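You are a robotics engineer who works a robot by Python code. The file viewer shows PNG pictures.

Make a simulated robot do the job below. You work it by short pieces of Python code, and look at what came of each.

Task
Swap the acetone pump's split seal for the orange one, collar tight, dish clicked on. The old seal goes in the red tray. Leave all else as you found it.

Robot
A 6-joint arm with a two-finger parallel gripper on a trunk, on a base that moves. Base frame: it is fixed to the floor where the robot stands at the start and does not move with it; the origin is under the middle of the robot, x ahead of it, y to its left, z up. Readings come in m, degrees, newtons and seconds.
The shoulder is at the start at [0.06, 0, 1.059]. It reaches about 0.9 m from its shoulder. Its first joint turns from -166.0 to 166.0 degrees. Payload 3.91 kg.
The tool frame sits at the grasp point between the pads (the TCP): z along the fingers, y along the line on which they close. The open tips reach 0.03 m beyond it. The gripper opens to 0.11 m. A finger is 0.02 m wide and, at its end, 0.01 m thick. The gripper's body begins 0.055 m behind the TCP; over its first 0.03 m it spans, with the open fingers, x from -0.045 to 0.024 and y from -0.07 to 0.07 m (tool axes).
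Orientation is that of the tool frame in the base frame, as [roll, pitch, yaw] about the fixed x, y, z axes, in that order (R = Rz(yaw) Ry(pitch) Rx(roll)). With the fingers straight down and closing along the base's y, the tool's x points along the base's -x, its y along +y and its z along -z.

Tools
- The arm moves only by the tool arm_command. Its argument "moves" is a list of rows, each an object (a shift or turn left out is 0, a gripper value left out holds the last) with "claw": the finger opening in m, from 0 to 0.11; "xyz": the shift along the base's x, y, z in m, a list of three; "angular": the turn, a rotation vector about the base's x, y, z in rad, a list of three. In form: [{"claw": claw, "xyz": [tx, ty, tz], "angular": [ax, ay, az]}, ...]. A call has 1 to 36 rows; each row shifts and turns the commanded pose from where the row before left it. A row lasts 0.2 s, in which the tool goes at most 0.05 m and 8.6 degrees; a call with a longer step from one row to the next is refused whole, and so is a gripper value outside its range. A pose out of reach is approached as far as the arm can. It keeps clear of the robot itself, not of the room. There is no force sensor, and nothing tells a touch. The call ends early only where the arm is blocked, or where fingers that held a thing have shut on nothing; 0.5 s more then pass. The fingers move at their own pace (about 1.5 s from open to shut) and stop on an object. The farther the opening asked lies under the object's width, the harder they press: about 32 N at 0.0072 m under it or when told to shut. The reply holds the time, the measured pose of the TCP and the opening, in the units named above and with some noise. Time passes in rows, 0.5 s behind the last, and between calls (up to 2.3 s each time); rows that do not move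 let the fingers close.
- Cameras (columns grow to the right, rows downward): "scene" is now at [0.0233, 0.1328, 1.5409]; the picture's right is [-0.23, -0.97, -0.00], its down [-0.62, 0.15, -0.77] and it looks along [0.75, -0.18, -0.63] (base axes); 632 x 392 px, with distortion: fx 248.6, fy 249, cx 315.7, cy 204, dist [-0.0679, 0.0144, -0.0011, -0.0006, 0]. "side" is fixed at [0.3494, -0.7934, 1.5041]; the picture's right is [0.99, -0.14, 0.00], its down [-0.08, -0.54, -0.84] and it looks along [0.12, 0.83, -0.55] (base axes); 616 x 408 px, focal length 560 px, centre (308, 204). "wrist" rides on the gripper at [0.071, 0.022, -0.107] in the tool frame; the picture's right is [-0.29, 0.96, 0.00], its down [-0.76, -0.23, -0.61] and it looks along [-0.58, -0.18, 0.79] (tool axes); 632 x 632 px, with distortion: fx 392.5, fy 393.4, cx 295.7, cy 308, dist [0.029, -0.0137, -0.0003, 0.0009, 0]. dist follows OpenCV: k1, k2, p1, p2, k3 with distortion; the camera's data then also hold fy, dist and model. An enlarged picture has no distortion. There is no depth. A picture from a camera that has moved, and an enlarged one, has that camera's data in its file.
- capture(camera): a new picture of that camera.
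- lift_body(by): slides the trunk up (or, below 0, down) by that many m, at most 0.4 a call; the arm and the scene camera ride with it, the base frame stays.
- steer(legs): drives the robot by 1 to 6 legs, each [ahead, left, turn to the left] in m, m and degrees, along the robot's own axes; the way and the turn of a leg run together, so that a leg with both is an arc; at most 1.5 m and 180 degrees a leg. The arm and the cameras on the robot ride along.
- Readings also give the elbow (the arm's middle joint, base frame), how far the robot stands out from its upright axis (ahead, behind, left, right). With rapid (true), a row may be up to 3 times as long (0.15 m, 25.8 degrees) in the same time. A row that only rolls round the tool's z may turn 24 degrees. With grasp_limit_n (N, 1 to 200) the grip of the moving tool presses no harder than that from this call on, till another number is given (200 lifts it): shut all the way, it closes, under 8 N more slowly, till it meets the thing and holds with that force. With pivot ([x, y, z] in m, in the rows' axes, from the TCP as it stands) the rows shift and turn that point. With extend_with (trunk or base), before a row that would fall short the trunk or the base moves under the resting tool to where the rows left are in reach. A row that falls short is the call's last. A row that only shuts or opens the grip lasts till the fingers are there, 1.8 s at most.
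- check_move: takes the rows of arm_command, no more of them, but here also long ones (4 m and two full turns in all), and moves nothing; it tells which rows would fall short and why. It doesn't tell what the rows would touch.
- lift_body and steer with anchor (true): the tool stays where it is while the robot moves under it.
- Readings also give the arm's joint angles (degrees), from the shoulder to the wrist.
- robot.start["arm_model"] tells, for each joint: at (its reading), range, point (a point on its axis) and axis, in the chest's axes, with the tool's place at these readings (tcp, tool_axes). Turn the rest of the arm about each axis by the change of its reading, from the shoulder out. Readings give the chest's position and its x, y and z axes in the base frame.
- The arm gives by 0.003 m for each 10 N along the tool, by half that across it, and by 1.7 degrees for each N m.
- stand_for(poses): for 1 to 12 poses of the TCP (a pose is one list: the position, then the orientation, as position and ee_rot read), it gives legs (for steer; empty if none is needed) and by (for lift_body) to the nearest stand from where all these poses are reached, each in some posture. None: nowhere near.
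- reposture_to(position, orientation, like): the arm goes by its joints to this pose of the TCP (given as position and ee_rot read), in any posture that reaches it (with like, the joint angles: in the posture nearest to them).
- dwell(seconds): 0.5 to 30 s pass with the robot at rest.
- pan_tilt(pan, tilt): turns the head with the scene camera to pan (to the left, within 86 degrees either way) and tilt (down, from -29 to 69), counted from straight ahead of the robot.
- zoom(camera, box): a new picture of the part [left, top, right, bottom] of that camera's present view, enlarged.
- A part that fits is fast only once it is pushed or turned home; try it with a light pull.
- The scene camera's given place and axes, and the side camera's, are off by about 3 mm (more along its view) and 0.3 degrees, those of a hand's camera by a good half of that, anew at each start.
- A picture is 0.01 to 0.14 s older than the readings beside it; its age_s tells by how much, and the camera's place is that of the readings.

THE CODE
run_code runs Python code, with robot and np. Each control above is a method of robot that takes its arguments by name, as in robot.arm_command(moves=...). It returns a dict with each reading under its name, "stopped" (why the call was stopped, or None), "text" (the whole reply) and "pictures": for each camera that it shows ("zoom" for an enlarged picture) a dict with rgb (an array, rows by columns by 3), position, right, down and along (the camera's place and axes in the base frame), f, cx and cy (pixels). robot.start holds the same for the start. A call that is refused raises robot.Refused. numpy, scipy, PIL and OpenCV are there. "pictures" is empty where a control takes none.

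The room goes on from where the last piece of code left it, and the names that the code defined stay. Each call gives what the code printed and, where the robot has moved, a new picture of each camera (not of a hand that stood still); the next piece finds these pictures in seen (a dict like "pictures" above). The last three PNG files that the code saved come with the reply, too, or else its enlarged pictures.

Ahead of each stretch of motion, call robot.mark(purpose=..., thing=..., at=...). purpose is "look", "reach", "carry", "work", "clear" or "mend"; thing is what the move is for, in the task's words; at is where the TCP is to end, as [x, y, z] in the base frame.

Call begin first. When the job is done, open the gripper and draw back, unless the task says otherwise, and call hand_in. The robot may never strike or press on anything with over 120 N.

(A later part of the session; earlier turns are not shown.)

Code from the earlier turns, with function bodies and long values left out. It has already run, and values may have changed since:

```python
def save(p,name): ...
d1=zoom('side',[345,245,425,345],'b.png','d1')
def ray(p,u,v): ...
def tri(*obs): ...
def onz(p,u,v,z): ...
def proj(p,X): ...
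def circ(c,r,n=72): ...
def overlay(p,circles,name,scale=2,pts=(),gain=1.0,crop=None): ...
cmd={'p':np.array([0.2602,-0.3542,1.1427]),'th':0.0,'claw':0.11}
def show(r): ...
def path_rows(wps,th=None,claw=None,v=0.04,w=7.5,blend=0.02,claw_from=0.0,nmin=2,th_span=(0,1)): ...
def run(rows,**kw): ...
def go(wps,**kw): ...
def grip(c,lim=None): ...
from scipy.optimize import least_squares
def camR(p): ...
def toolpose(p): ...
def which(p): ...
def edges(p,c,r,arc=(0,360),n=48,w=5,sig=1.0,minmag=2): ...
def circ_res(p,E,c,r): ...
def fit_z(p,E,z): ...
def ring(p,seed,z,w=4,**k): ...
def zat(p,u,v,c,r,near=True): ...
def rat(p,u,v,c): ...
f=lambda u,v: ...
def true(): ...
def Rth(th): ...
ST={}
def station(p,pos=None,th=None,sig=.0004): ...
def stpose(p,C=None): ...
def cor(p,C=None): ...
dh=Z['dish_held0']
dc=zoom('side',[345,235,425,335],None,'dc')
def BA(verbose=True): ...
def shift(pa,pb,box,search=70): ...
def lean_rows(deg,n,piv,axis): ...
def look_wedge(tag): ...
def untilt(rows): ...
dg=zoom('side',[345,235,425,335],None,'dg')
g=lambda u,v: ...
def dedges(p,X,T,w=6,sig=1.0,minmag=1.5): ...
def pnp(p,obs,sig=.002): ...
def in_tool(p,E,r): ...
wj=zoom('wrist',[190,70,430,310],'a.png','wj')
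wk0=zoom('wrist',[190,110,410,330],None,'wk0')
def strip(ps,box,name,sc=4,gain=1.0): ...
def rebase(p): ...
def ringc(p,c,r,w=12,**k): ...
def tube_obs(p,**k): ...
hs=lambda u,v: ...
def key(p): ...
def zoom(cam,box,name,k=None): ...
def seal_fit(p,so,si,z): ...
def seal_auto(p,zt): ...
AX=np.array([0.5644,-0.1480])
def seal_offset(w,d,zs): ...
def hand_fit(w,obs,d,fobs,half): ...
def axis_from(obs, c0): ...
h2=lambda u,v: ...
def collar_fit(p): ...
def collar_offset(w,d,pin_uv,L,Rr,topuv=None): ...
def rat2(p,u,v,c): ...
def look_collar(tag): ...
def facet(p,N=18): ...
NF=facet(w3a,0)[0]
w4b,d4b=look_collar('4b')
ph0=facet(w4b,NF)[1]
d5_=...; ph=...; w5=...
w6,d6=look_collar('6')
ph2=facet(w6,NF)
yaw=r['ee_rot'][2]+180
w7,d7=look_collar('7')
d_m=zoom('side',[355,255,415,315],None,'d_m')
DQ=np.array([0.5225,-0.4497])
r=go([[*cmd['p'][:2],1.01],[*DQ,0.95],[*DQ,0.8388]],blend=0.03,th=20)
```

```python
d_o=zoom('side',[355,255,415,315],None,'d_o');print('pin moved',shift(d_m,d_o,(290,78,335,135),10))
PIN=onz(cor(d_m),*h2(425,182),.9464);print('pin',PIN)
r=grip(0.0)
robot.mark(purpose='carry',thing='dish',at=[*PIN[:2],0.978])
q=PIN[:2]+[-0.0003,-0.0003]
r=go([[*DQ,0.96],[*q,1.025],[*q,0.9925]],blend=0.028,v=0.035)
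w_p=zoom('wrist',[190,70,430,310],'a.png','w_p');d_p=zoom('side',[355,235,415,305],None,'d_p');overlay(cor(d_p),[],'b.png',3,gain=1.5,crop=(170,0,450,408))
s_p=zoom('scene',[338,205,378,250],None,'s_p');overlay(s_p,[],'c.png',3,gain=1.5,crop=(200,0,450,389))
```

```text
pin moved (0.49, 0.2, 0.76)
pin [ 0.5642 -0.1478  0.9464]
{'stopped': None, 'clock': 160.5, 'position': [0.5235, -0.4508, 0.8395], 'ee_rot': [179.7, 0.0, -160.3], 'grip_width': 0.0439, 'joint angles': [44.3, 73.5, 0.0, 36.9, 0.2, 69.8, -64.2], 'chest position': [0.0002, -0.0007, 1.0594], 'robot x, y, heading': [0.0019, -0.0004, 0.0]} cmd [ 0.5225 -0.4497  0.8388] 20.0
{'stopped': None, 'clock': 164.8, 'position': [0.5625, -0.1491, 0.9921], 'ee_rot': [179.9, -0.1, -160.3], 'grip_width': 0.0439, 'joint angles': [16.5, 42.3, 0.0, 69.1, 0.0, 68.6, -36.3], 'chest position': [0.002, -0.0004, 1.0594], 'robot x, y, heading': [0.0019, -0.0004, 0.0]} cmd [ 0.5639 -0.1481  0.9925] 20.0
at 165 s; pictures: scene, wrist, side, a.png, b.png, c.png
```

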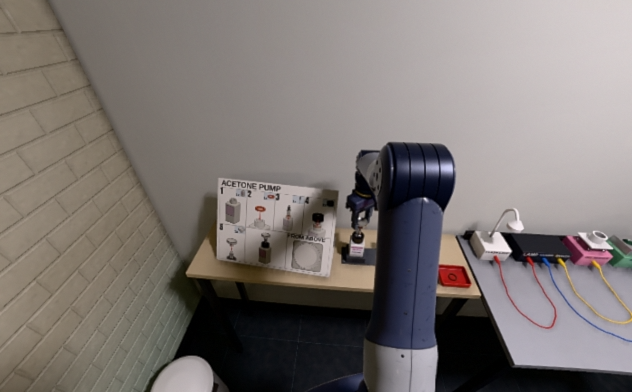

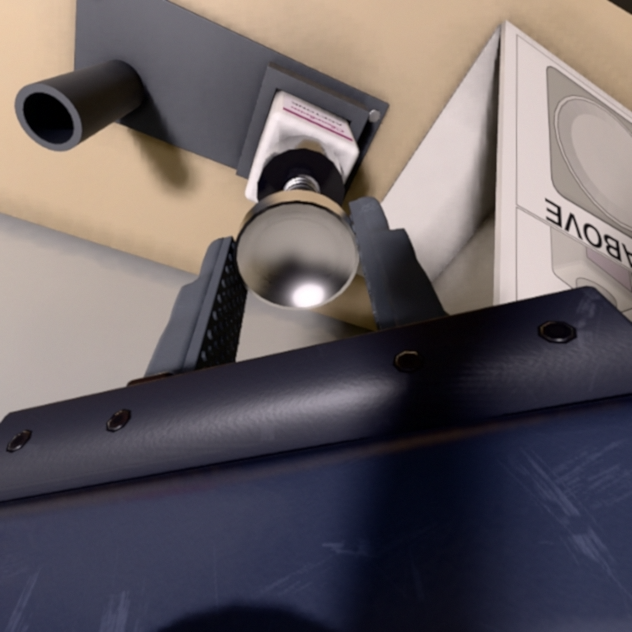

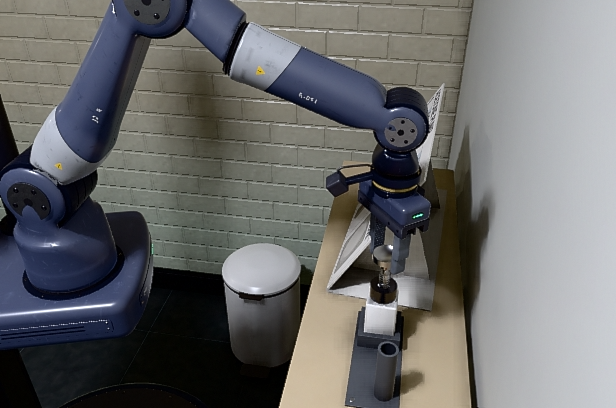

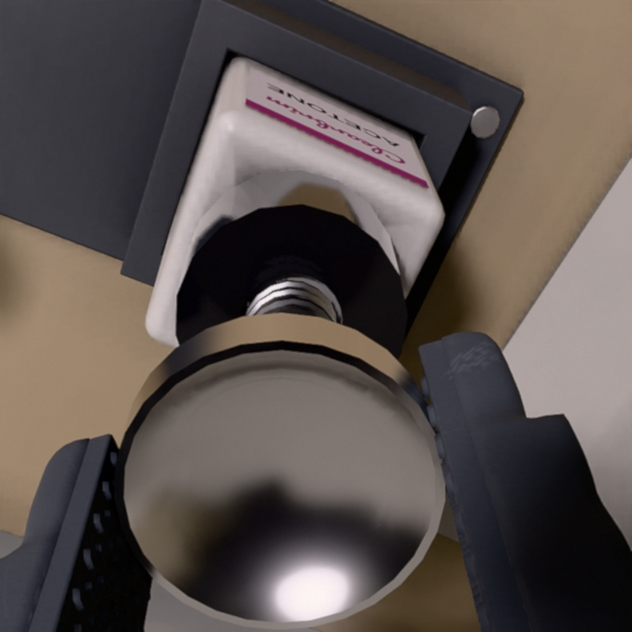

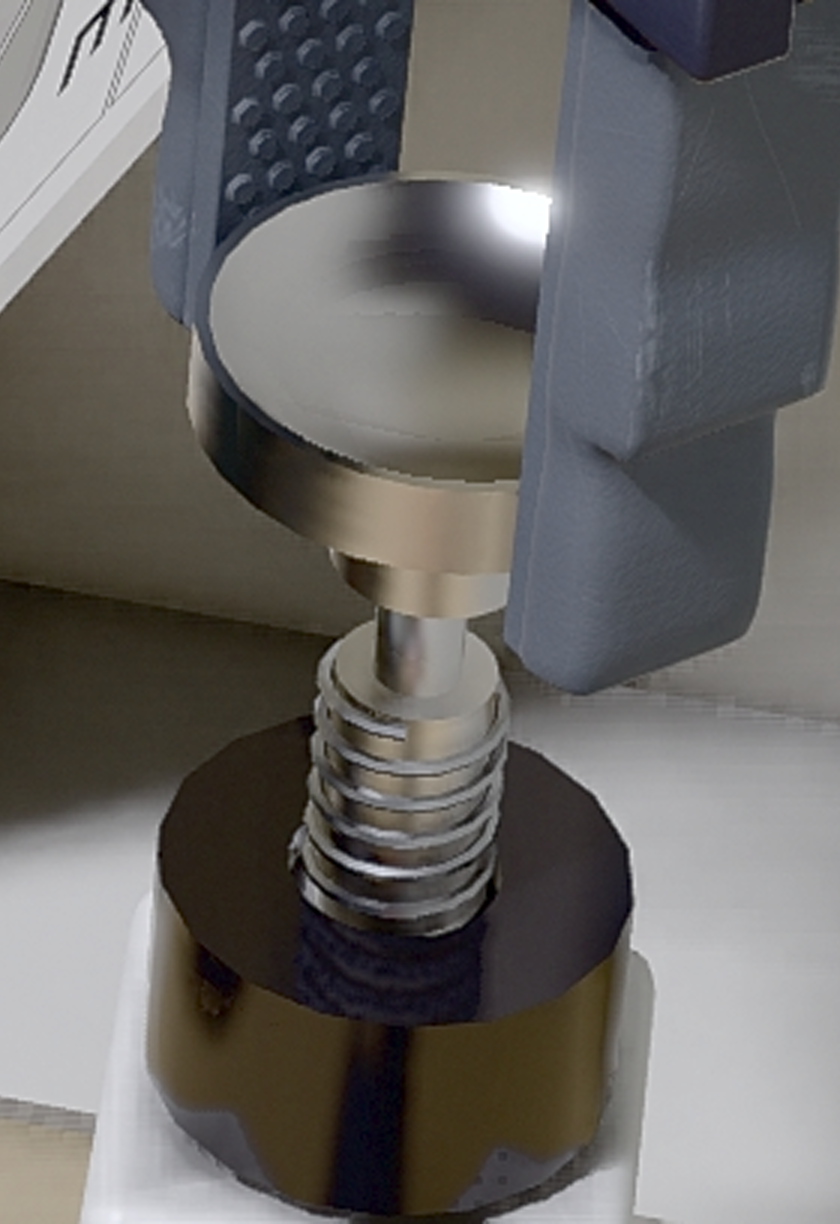

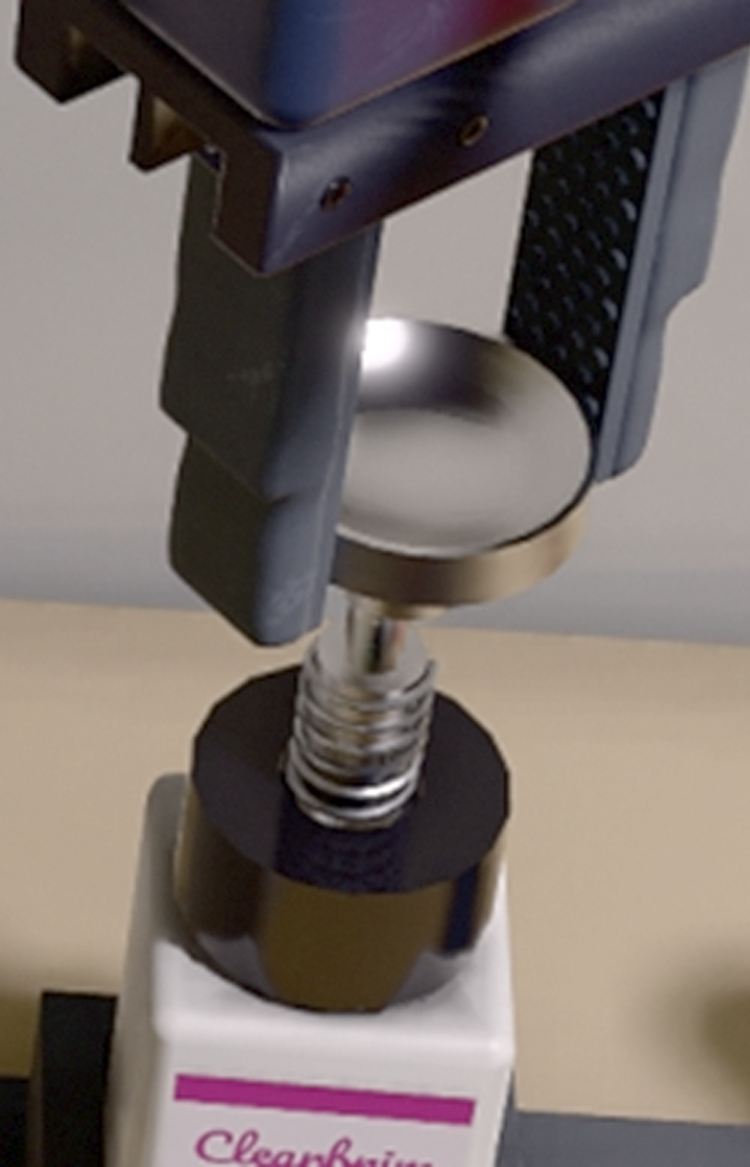

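```python
def dish_offset(w,d,zd):
    t,R=stpose(w);a0=163+ST[key(w)]['th']
    c,r_,E=ringc(w,t+R@[-.0002,-.0001,.0156],.0224,w=5);dt=in_tool(w,E,.0224);D=dt[1]
    cc,rc,Ec=ringc(d,[*AX,.9135],.0213,w=5,arc=(-10,35));cc2,rc2,Ec2=ringc(d,[*AX,.9135],.0213,w=5,arc=(110,330));C,_=fit_z(cor(d),np.r_[Ec,Ec2],.9135)
    cw,rw,Ew=ringc(w,C,.0213,w=14,arc=(a0-88,a0+88))
    cd,rd,Ed=ringc(d,[*D[:2],zd-.0088],.0224,w=7,arc=(165,228));cd2,rd2,Ed2=ringc(d,[*D[:2],zd-.0088],.0224,w=7,arc=(165,270))
    def res(q): return np.r_[circ_res(cor(w),Ew,C-q,.0213),circ_res(cor(d),np.r_[Ed,Ed2],D+q-[0,0,.0088],.0224)]
    s=least_squares(res,np.zeros(3),x_scale=1e-3,loss='soft_l1');print('in tool',dt[0],'collar',C.round(4),'hand err',(s.x*1e3).round(2),'dish',(D+s.x).round(4),'off',((D+s.x-C)*1e3).round(2),s.fun.std().round(2));return D+s.x-C,s.x
o0,_=dish_offset(dh,dc,.962)
o1,he=dish_offset(w_p,d_p,.976)
k3=lambda u,v:(170+u/3-.33,v/3-.33)
print('side: dish left edge',rat(d_p,*k3(190,360),PIN),'pin',rat(d_p,*k3(378,640),PIN),rat(d_p,*k3(465,645),PIN))
k4=lambda u,v:(200+u/3-.33,v/3-.33)
print('scene: dish right',rat(s_p,*k4(590,490),PIN),'pin',rat(s_p,*k4(346,635),PIN),rat(s_p,*k4(404,640),PIN),'collar',rat(s_p,*k4(184,810),PIN),rat(s_p,*k4(504,840),PIN))
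```

```text
ring wrist [ 0.5638 -0.1477  0.9621] 0.0224 43 0.41
 ring side [ 0.5281 -0.1466  0.9135] 0.0568 30 0.82
 ring side [ 0.564  -0.148   0.9135] 0.0214 46 0.44
 ring wrist [ 0.5638 -0.1477  0.9135] 0.0213 47 0.75
 ring side [ 0.5697 -0.1469  0.9532] 0.0278 38 0.79
 ring side [ 0.5646 -0.1482  0.9532] 0.023 35 0.74
in tool [-0.43 -0.08 15.55] collar [ 0.564  -0.1479  0.9135] hand err [ 0.3  -0.17 -0.71] dish [ 0.5641 -0.1479  0.9615] off [ 1.500e-01 -1.000e-02  4.799e+01] 0.81
 ring wrist [ 0.5636 -0.1482  0.9769] 0.0224 43 0.31
 ring side [ 0.5643 -0.1476  0.9135] 0.0209 48 0.27
 ring side [ 0.564  -0.1475  0.9135] 0.0213 46 0.4
 ring wrist [ 0.564  -0.1463  0.9135] 0.0213 47 0.65
 ring side [ 0.5651 -0.1488  0.9672] 0.0235 44 0.29
 ring side [ 0.5641 -0.149   0.9672] 0.0225 46 0.44
in tool [ 0.15 -0.03 15.86] collar [ 0.5639 -0.1476  0.9135] hand err [-0.07 -1.36 -0.1 ] dish [ 0.5637 -0.1496  0.9765] off [-0.15 -1.96 63.  ] 0.48
side: dish left edge (0.0222, 0.9691) pin (0.0037, 0.9395) (-0.0039, 0.94)
scene: dish right (-0.0239, 0.973) pin (0.0036, 0.9394) (-0.0039, 0.9403) collar (0.0215, 0.9022) (-0.021, 0.9071)
at 165 s; pictures: none, as the robot has not moved
```

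```python
cmd['p']=cmd['p']+he
r=go([cmd['p']+[0.0003,0.0016,-0.0048]],v=0.003)
w_q=zoom('wrist',[190,70,430,310],'a.png','w_q');d_q=zoom('side',[355,235,415,305],None,'d_q');overlay(cor(d_q),[],'b.png',2,gain=1.5,crop=(170,0,450,408))
s_q=zoom('scene',[338,205,378,250],None,'s_q');overlay(s_q,[],'c.png',2,gain=1.5,crop=(200,0,450,389))
o2,he=dish_offset(w_q,d_q,.9715)
```

```text
{'stopped': None, 'clock': 165.5, 'position': [0.5645, -0.1478, 0.9878], 'ee_rot': [179.9, -0.1, -160.3], 'grip_width': 0.0439, 'joint angles': [16.3, 42.8, 0.0, 69.2, 0.0, 68.1, -36.1], 'chest position': [0.002, -0.0004, 1.0594], 'robot x, y, heading': [0.0019, -0.0004, 0.0]} cmd [ 0.5641 -0.1479  0.9876] 20.0
 ring wrist [ 0.5638 -0.1479  0.972 ] 0.0224 43 0.34
 ring side [ 0.5642 -0.1476  0.9135] 0.021 48 0.29
 ring side [ 0.564  -0.1475  0.9135] 0.0213 47 0.46
 ring wrist [ 0.563  -0.1478  0.9135] 0.0212 46 0.7
 ring side [ 0.5663 -0.1469  0.9627] 0.0235 43 0.38
 ring side [ 0.5655 -0.1471  0.9627] 0.0226 46 0.5
in tool [ 0.16 -0.03 15.84] collar [ 0.5639 -0.1476  0.9135] hand err [0.87 0.16 0.31] dish [ 0.5649 -0.1477  0.9721] off [ 0.99 -0.14 58.61] 0.61
at 166 s; pictures: scene, wrist, side, a.png, b.png, c.png
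```

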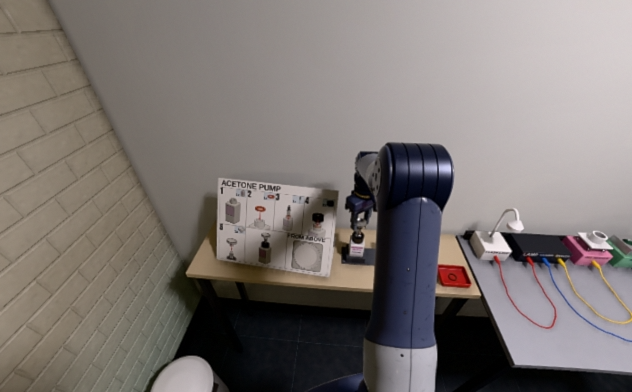

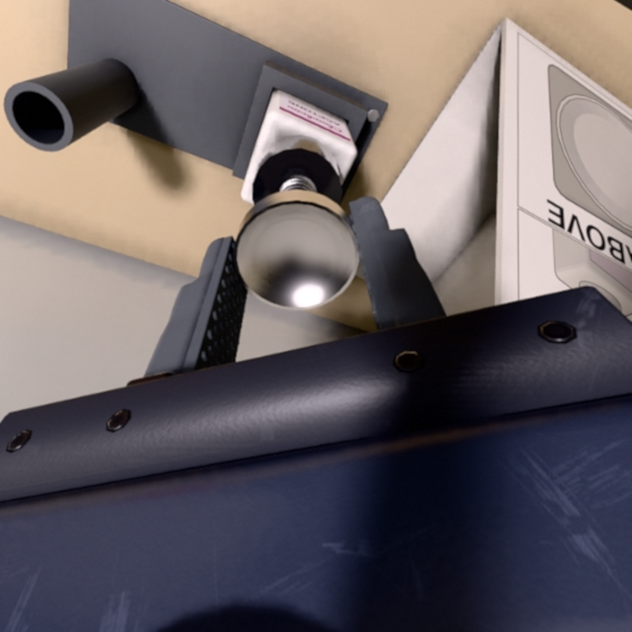

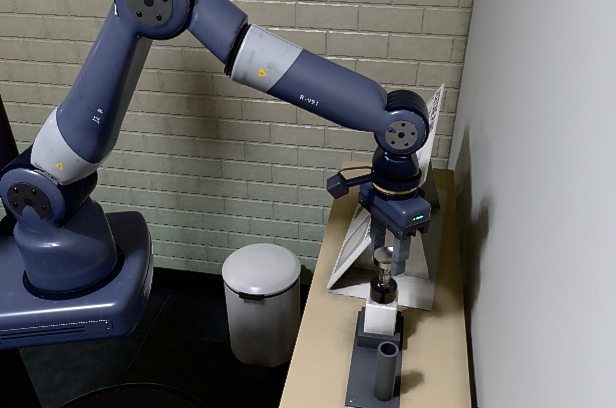

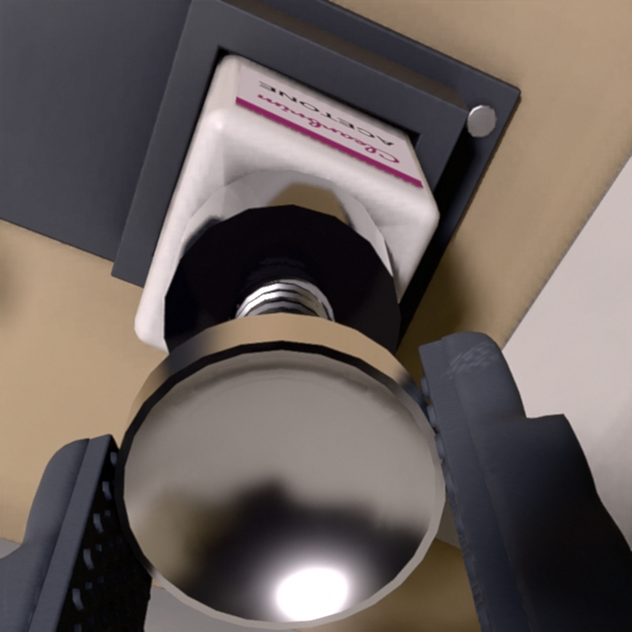

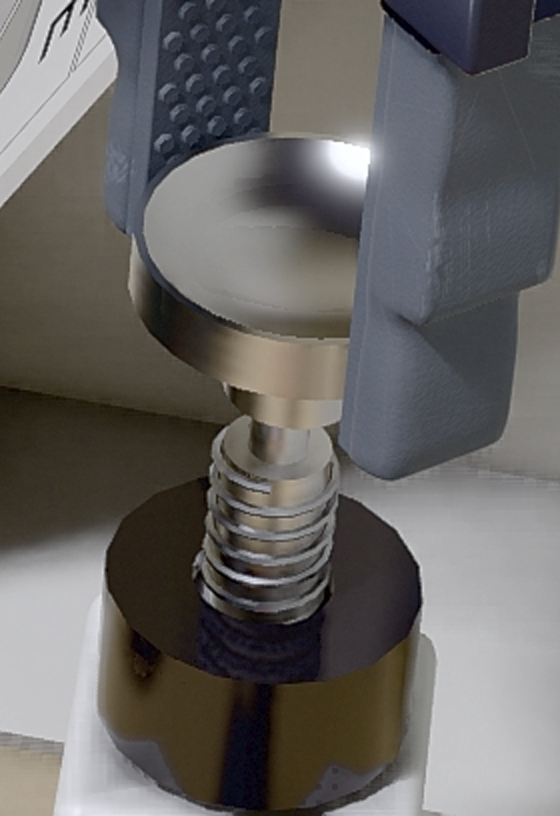

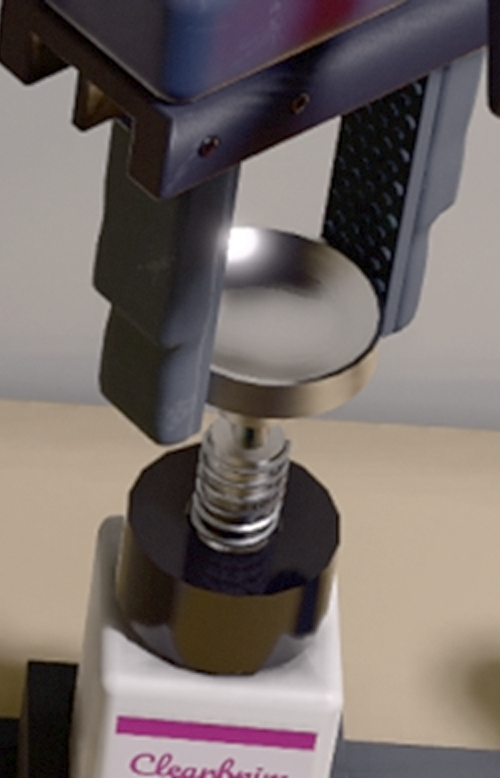

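```python
cmd['p']=cmd['p']+he;ZS=cmd['p'][2]-(o2[2]-o0[2])
robot.mark(purpose='work',thing='dish',at=[*PIN[:2],ZS-0.004])
q=cmd['p'][:2]+[-0.0004,0]
r=go([[*q,cmd['p'][2]-0.001],[*q,ZS]],v=0.0025)
import io,contextlib
def look_dish(zd=.9625):
    w=zoom('wrist',[190,70,430,310],'a.png','w_r');d=zoom('side',[355,235,415,305],None,'d_r');overlay(cor(d),[],'b.png',2,gain=1.5,crop=(170,0,450,408))
    b=io.StringIO()
    with contextlib.redirect_stdout(b): o=dish_offset(w,d,zd)
    print(b.getvalue().splitlines()[-1]);d2_=zoom('side',[345,235,425,335],None,'d_r2');strip([dc,d2_],(220,60,400,320),'c.png',3,gain=1.5);return o,w,d,d2_
o3=look_dish(.963)
```

```text
{'stopped': None, 'clock': 167.4, 'position': [0.5641, -0.1471, 0.9778], 'ee_rot': [-180.0, -0.1, -160.1], 'grip_width': 0.0439, 'joint angles': [16.2, 43.4, 0.0, 70.1, 0.0, 66.6, -36.0], 'chest position': [0.0019, -0.0004, 1.0594], 'robot x, y, heading': [0.0019, -0.0004, 0.0]} cmd [ 0.5646 -0.1477  0.9773] 20.0
in tool [ 0.17 -0.03 15.8 ] collar [ 0.564  -0.1472  0.9135] hand err [-0.47  0.62  0.82] dish [ 0.564  -0.1472  0.9623] off [ 0.05 -0.   48.82] 0.46
at 167 s; pictures: scene, wrist, side, a.png, b.png, c.png
```

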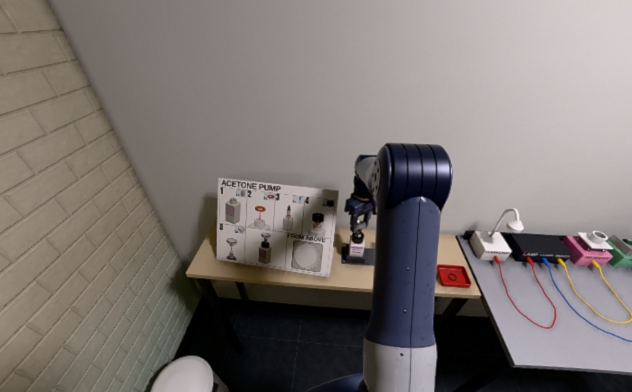

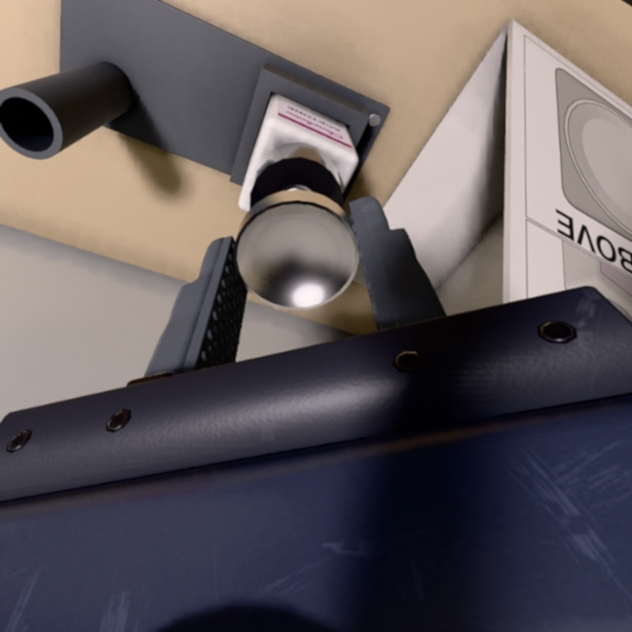

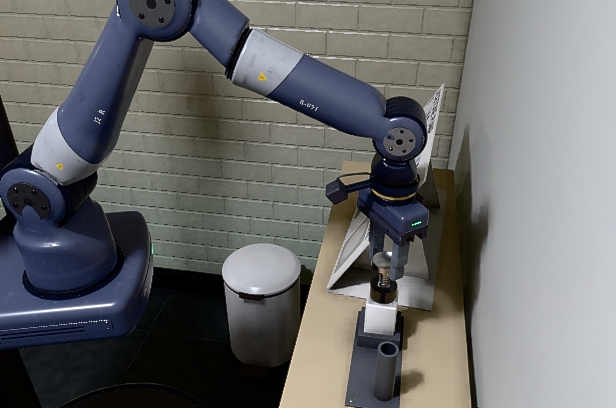

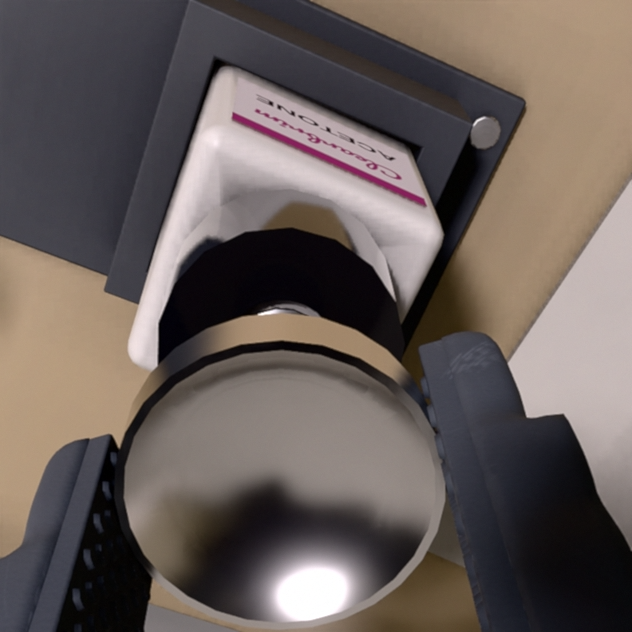

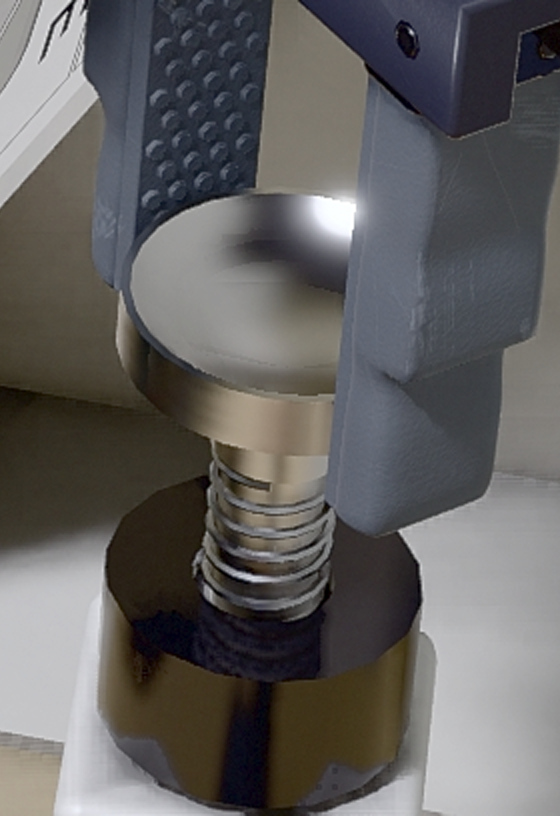

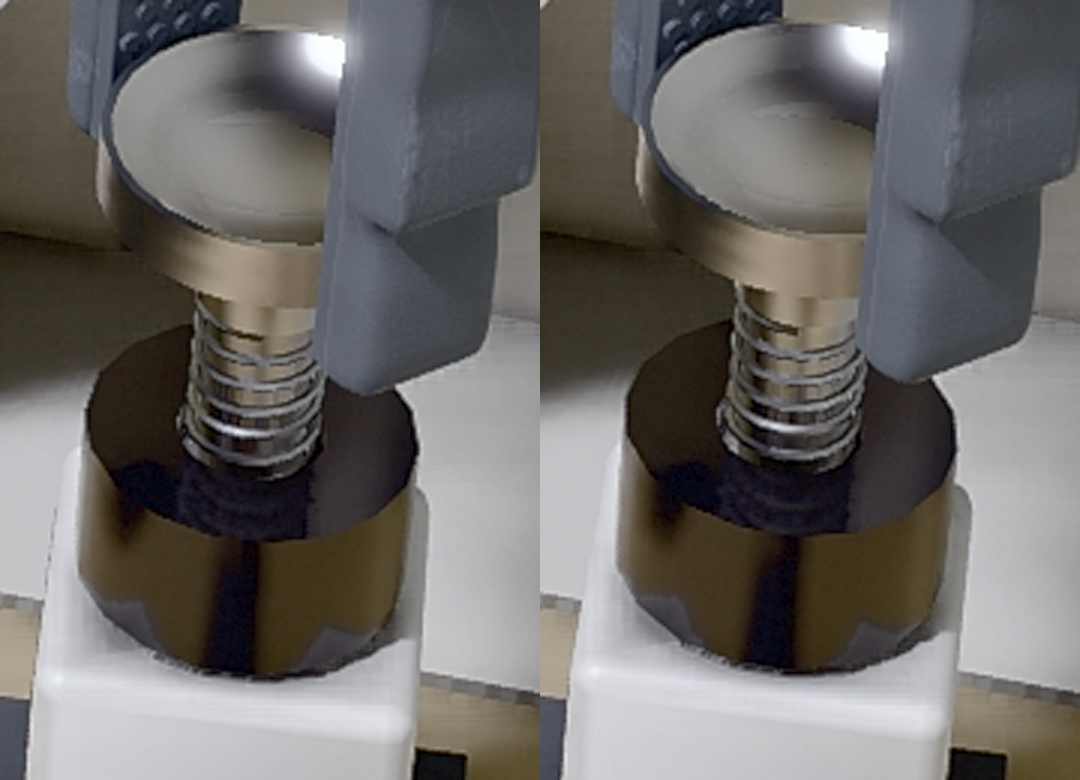

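```python
r=go([cmd['p']+[0,0,-0.0045]],v=0.002)
o4=look_dish(.962)
```

```text
{'stopped': None, 'clock': 168.3, 'position': [0.5639, -0.1474, 0.9775], 'ee_rot': [-180.0, 0.0, -160.1], 'grip_width': 0.0439, 'joint angles': [16.3, 43.4, 0.0, 70.1, 0.1, 66.5, -36.1], 'chest position': [0.0001, 0.0006, 1.0587], 'robot x, y, heading': [0.0019, -0.0004, 0.0]} cmd [ 0.5646 -0.1477  0.9728] 20.0
in tool [ 0.17 -0.03 15.81] collar [ 0.5639 -0.1474  0.9135] hand err [-0.56  0.29  4.88] dish [ 0.5639 -0.1475  0.9619] off [ 4.000e-02 -1.400e-01  4.838e+01] 0.48
at 168 s; pictures: scene, wrist, side, a.png, b.png, c.png
```

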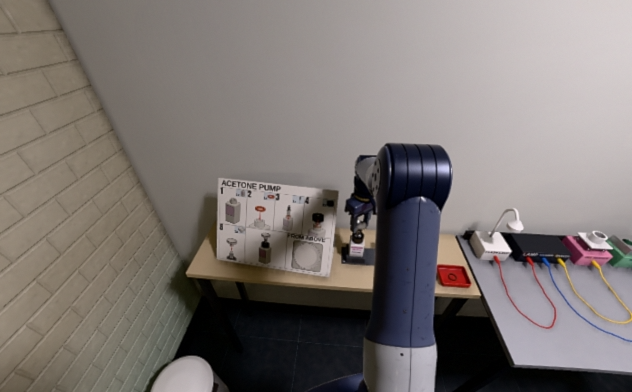

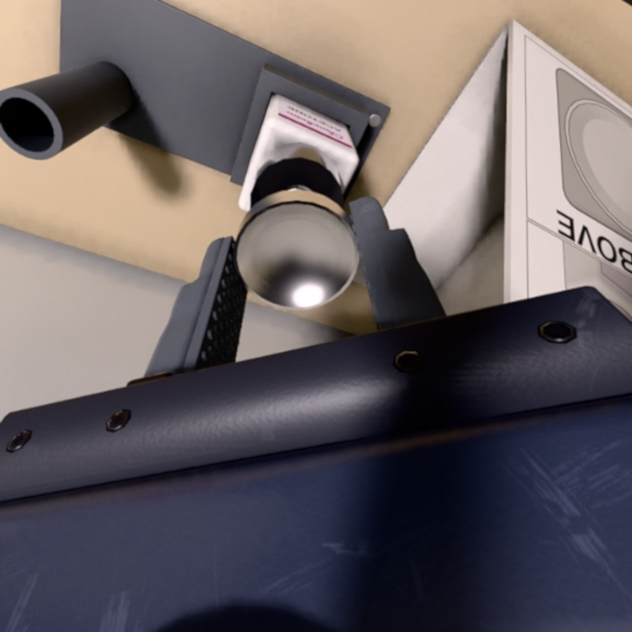

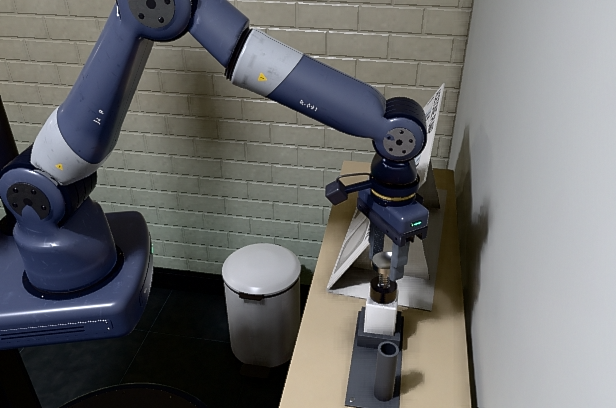

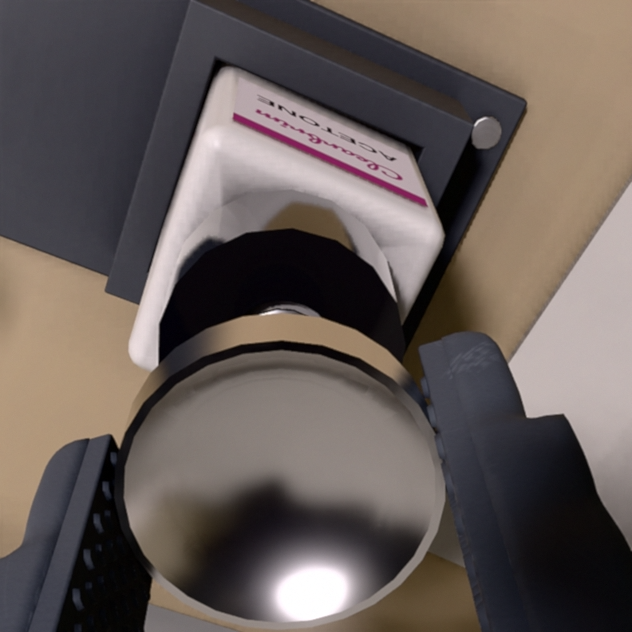

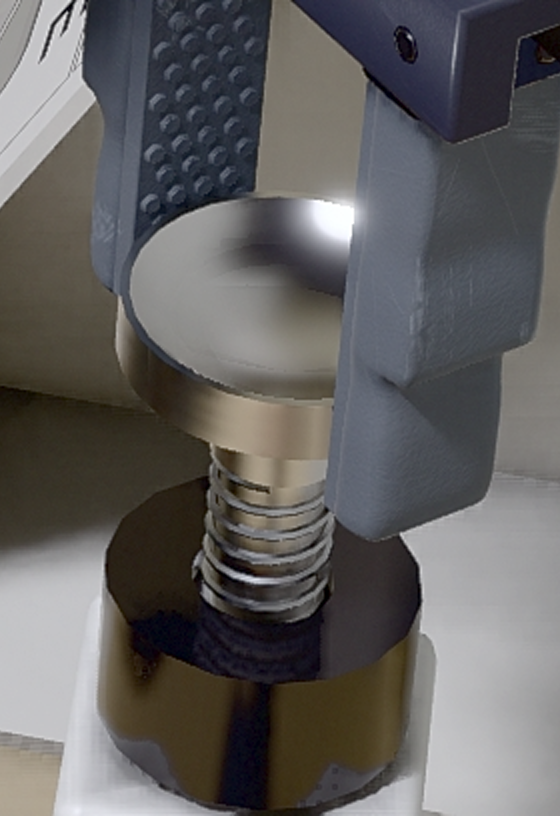

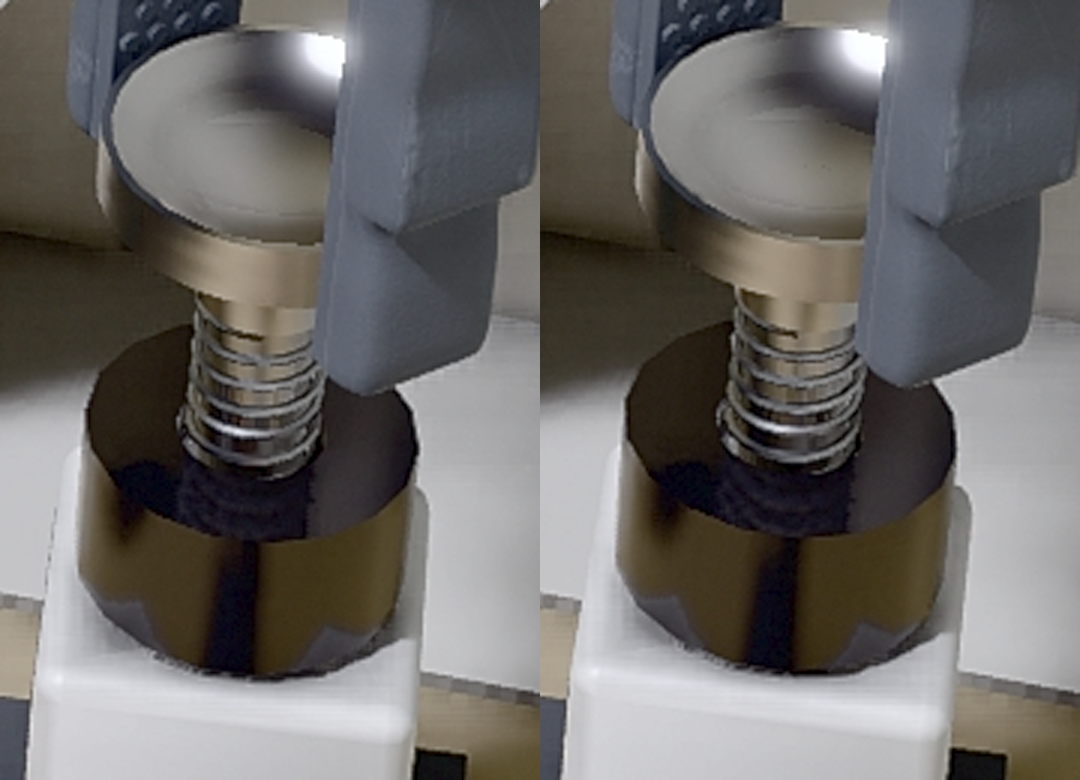

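```python
r=go([[0.5641,-0.1475,0.9818]],v=0.003)
w_s=zoom('wrist',[190,70,430,310],'a.png','w_s');d_s=zoom('side',[345,235,425,335],None,'d_s');strip([o4[3],d_s],(220,60,400,320),'c.png',3,gain=1.5)
print('bottle',shift(o4[3],d_s,(225,240,365,311),20),'dish',shift(o4[3],d_s,(250,110,315,170),20),'collar in wrist',shift(o4[1],w_s,(190,215,380,290),20))
```

```text
{'stopped': None, 'clock': 169.5, 'position': [0.5627, -0.1465, 0.9808], 'ee_rot': [179.9, 0.0, -160.0], 'grip_width': 0.0439, 'joint angles': [16.3, 43.0, 0.0, 70.2, 0.1, 66.8, -36.3], 'chest position': [0.0007, 0.0019, 1.0596], 'robot x, y, heading': [0.0019, -0.0004, 0.0]} cmd [ 0.5641 -0.1475  0.9818] 20.0
bottle (-0.13, -5.82, 0.99) dish (-0.72, -6.36, 0.98) collar in wrist (-0.28, 0.47, 1.0)
at 170 s; pictures: scene, wrist, side, a.png, c.png
```

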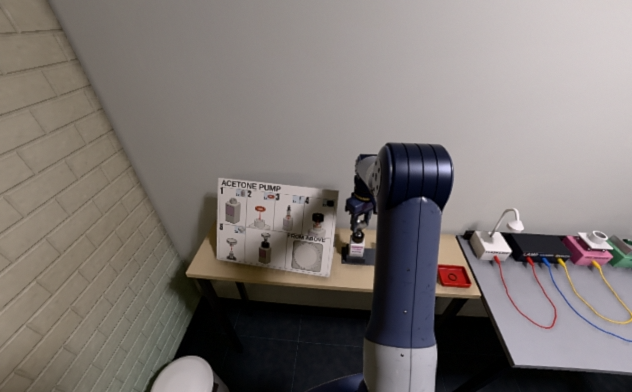

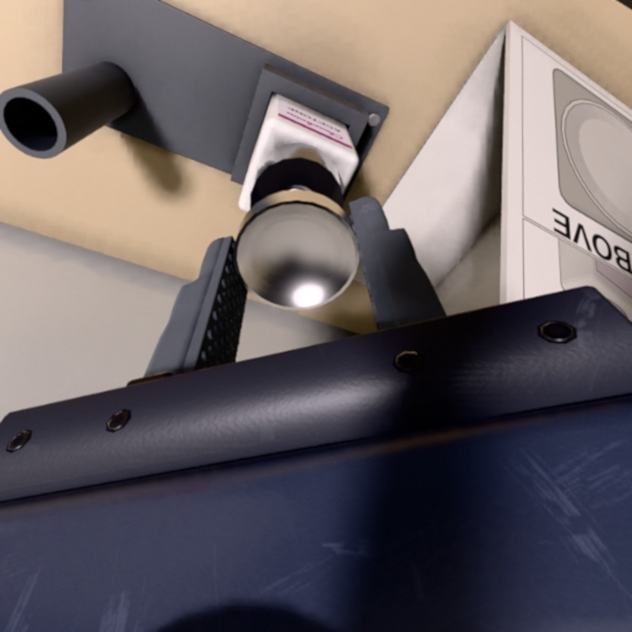

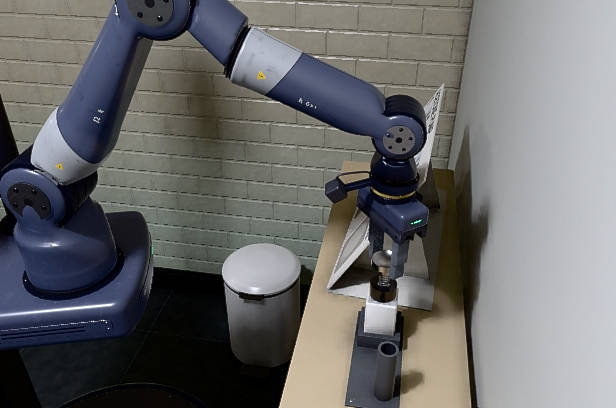

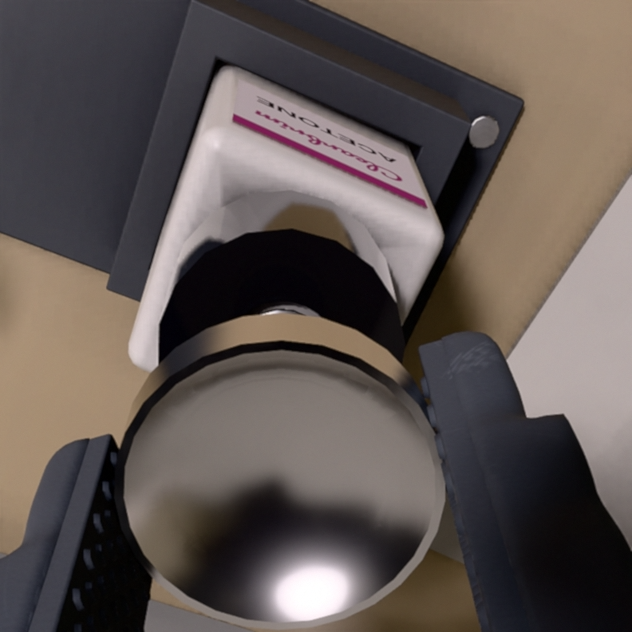

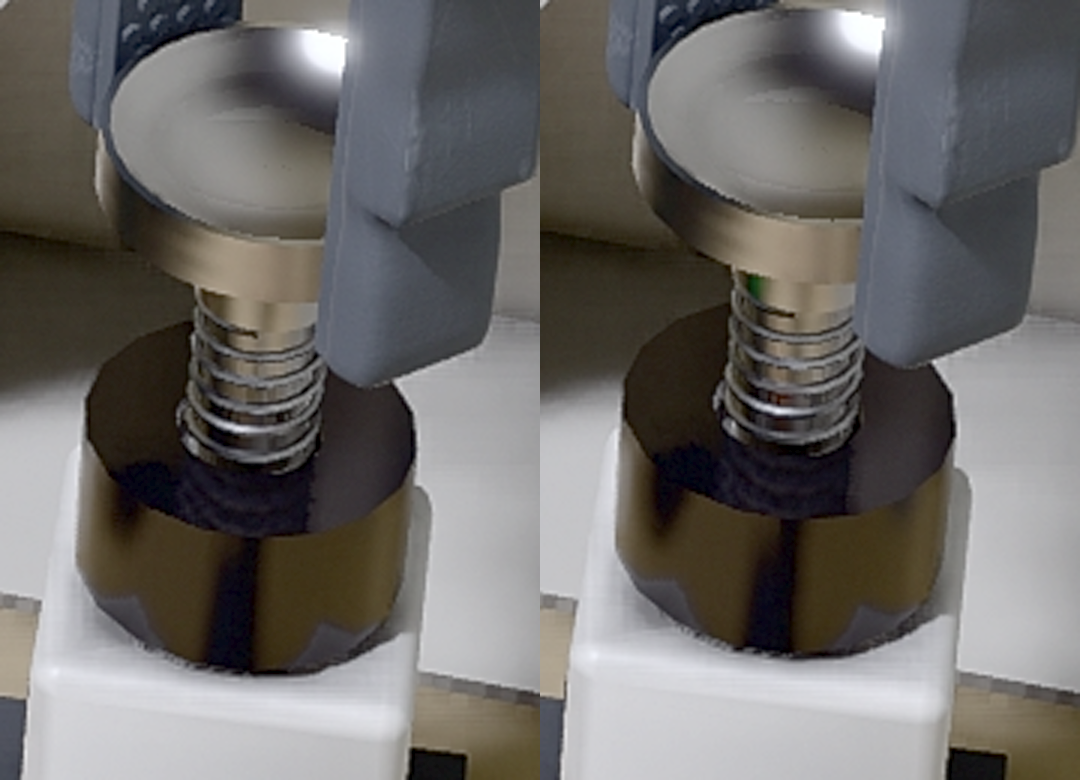

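```python
r=go([cmd['p']+[0.0002,-0.0002,-0.004]],v=0.002)
robot.mark(purpose='clear',thing='dish',at=[0.44,-0.19,1.11])
r=run([{'claw':0.075}]+path_rows([[*cmd['p'][:2],1.07],[0.44,-0.19,1.11]],blend=0.04,v=0.035))
d_t=zoom('side',[345,245,425,345],None,'d_t');strip([d1,d_t],(190,10,410,400),'a.png',2,gain=1.4)
print('dish',shift(d1,d_t,(245,20,380,125),10),'collar',shift(d1,d_t,(245,150,362,245),10))
s_t=zoom('scene',[200,165,480,305],'b.png','s_t');s_u=zoom('scene',[420,250,490,300],'c.png','s_u')
```

```text
{'stopped': None, 'clock': 170.3, 'position': [0.5634, -0.148, 0.9769], 'ee_rot': [179.9, 0.0, -160.1], 'grip_width': 0.0439, 'joint angles': [16.4, 43.3, 0.0, 70.3, 0.2, 66.5, -36.3], 'chest position': [0.0006, 0.0019, 1.0596], 'robot x, y, heading': [0.0019, -0.0004, 0.0]} cmd [ 0.5643 -0.1477  0.9778] 20.0
{'stopped': None, 'clock': 173.2, 'position': [0.4386, -0.1883, 1.1091], 'ee_rot': [180.0, 0.1, -160.1], 'grip_width': 0.075, 'joint angles': [26.7, 20.5, 0.0, 80.9, 0.2, 78.6, -46.6], 'chest position': [0.0011, 0.0006, 1.0593], 'robot x, y, heading': [0.0019, -0.0004, 0.0]} cmd [ 0.44 -0.19  1.11] 20.0
dish (-0.28, -0.03, 0.62) collar (0.64, 0.14, 0.86)
at 173 s; pictures: scene, wrist, side, a.png, b.png, c.png
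```

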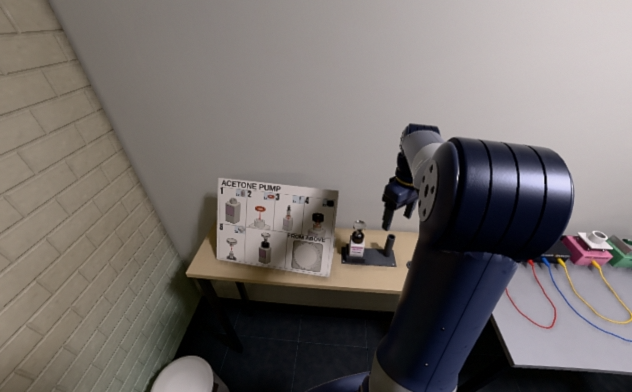

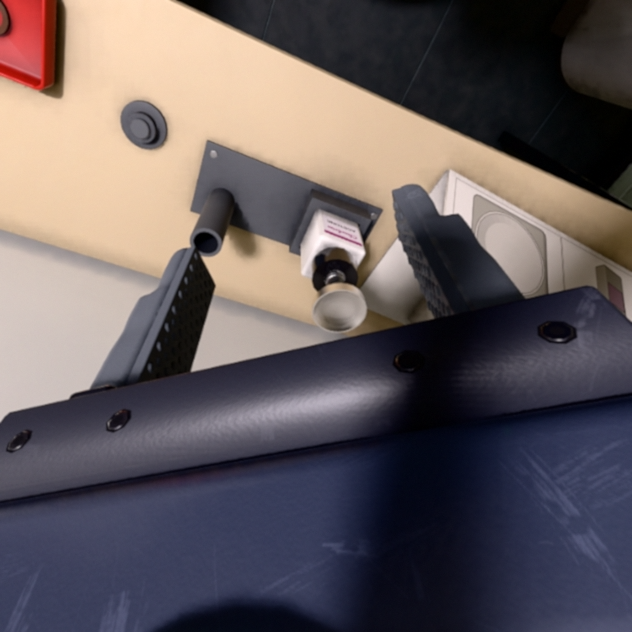

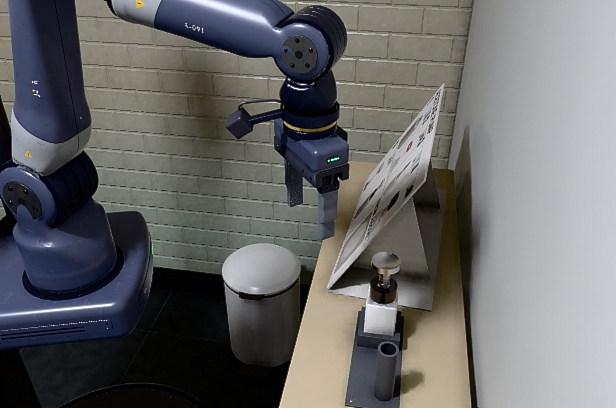

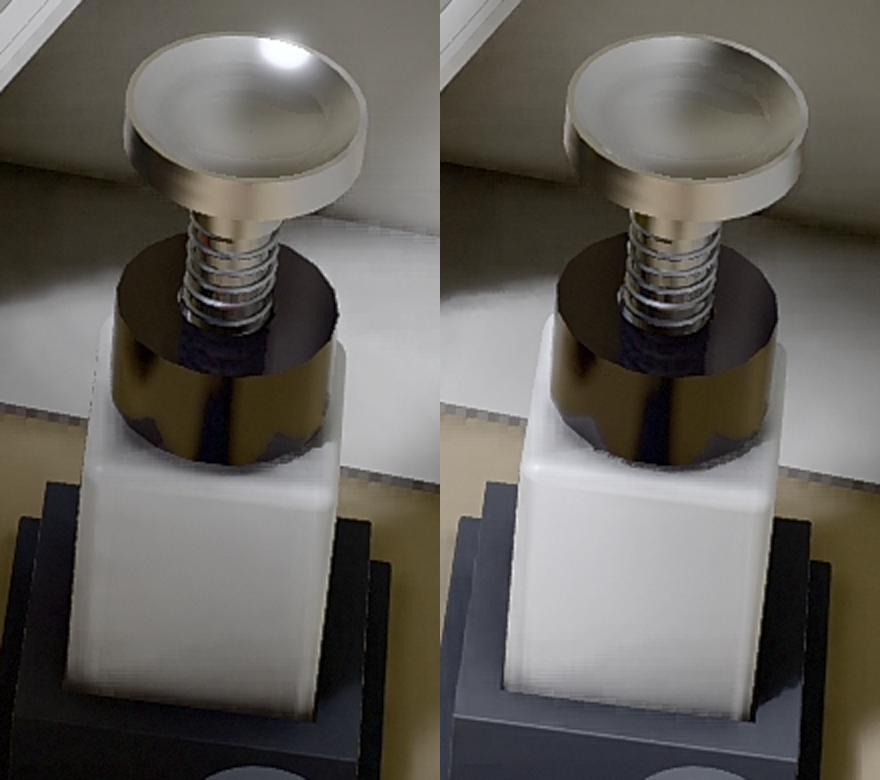

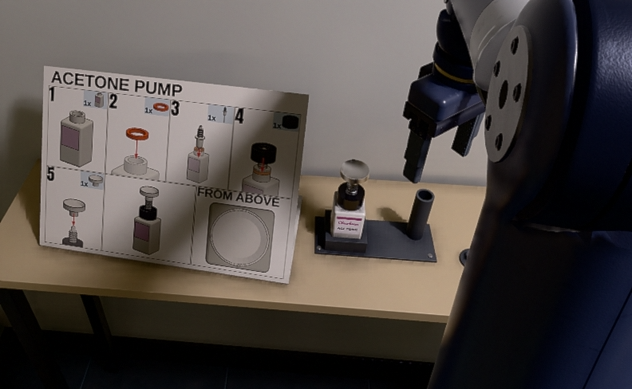

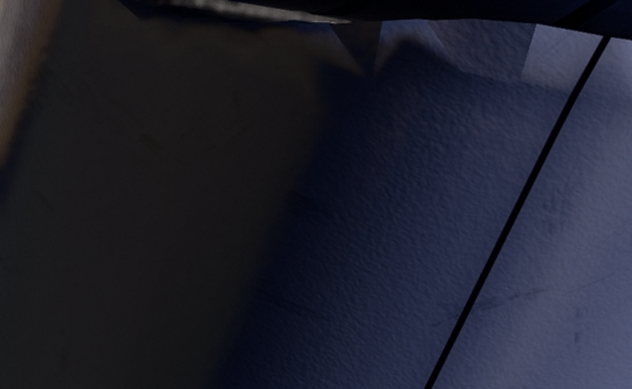

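Request:
hand_in()

```text
Handed in.
```

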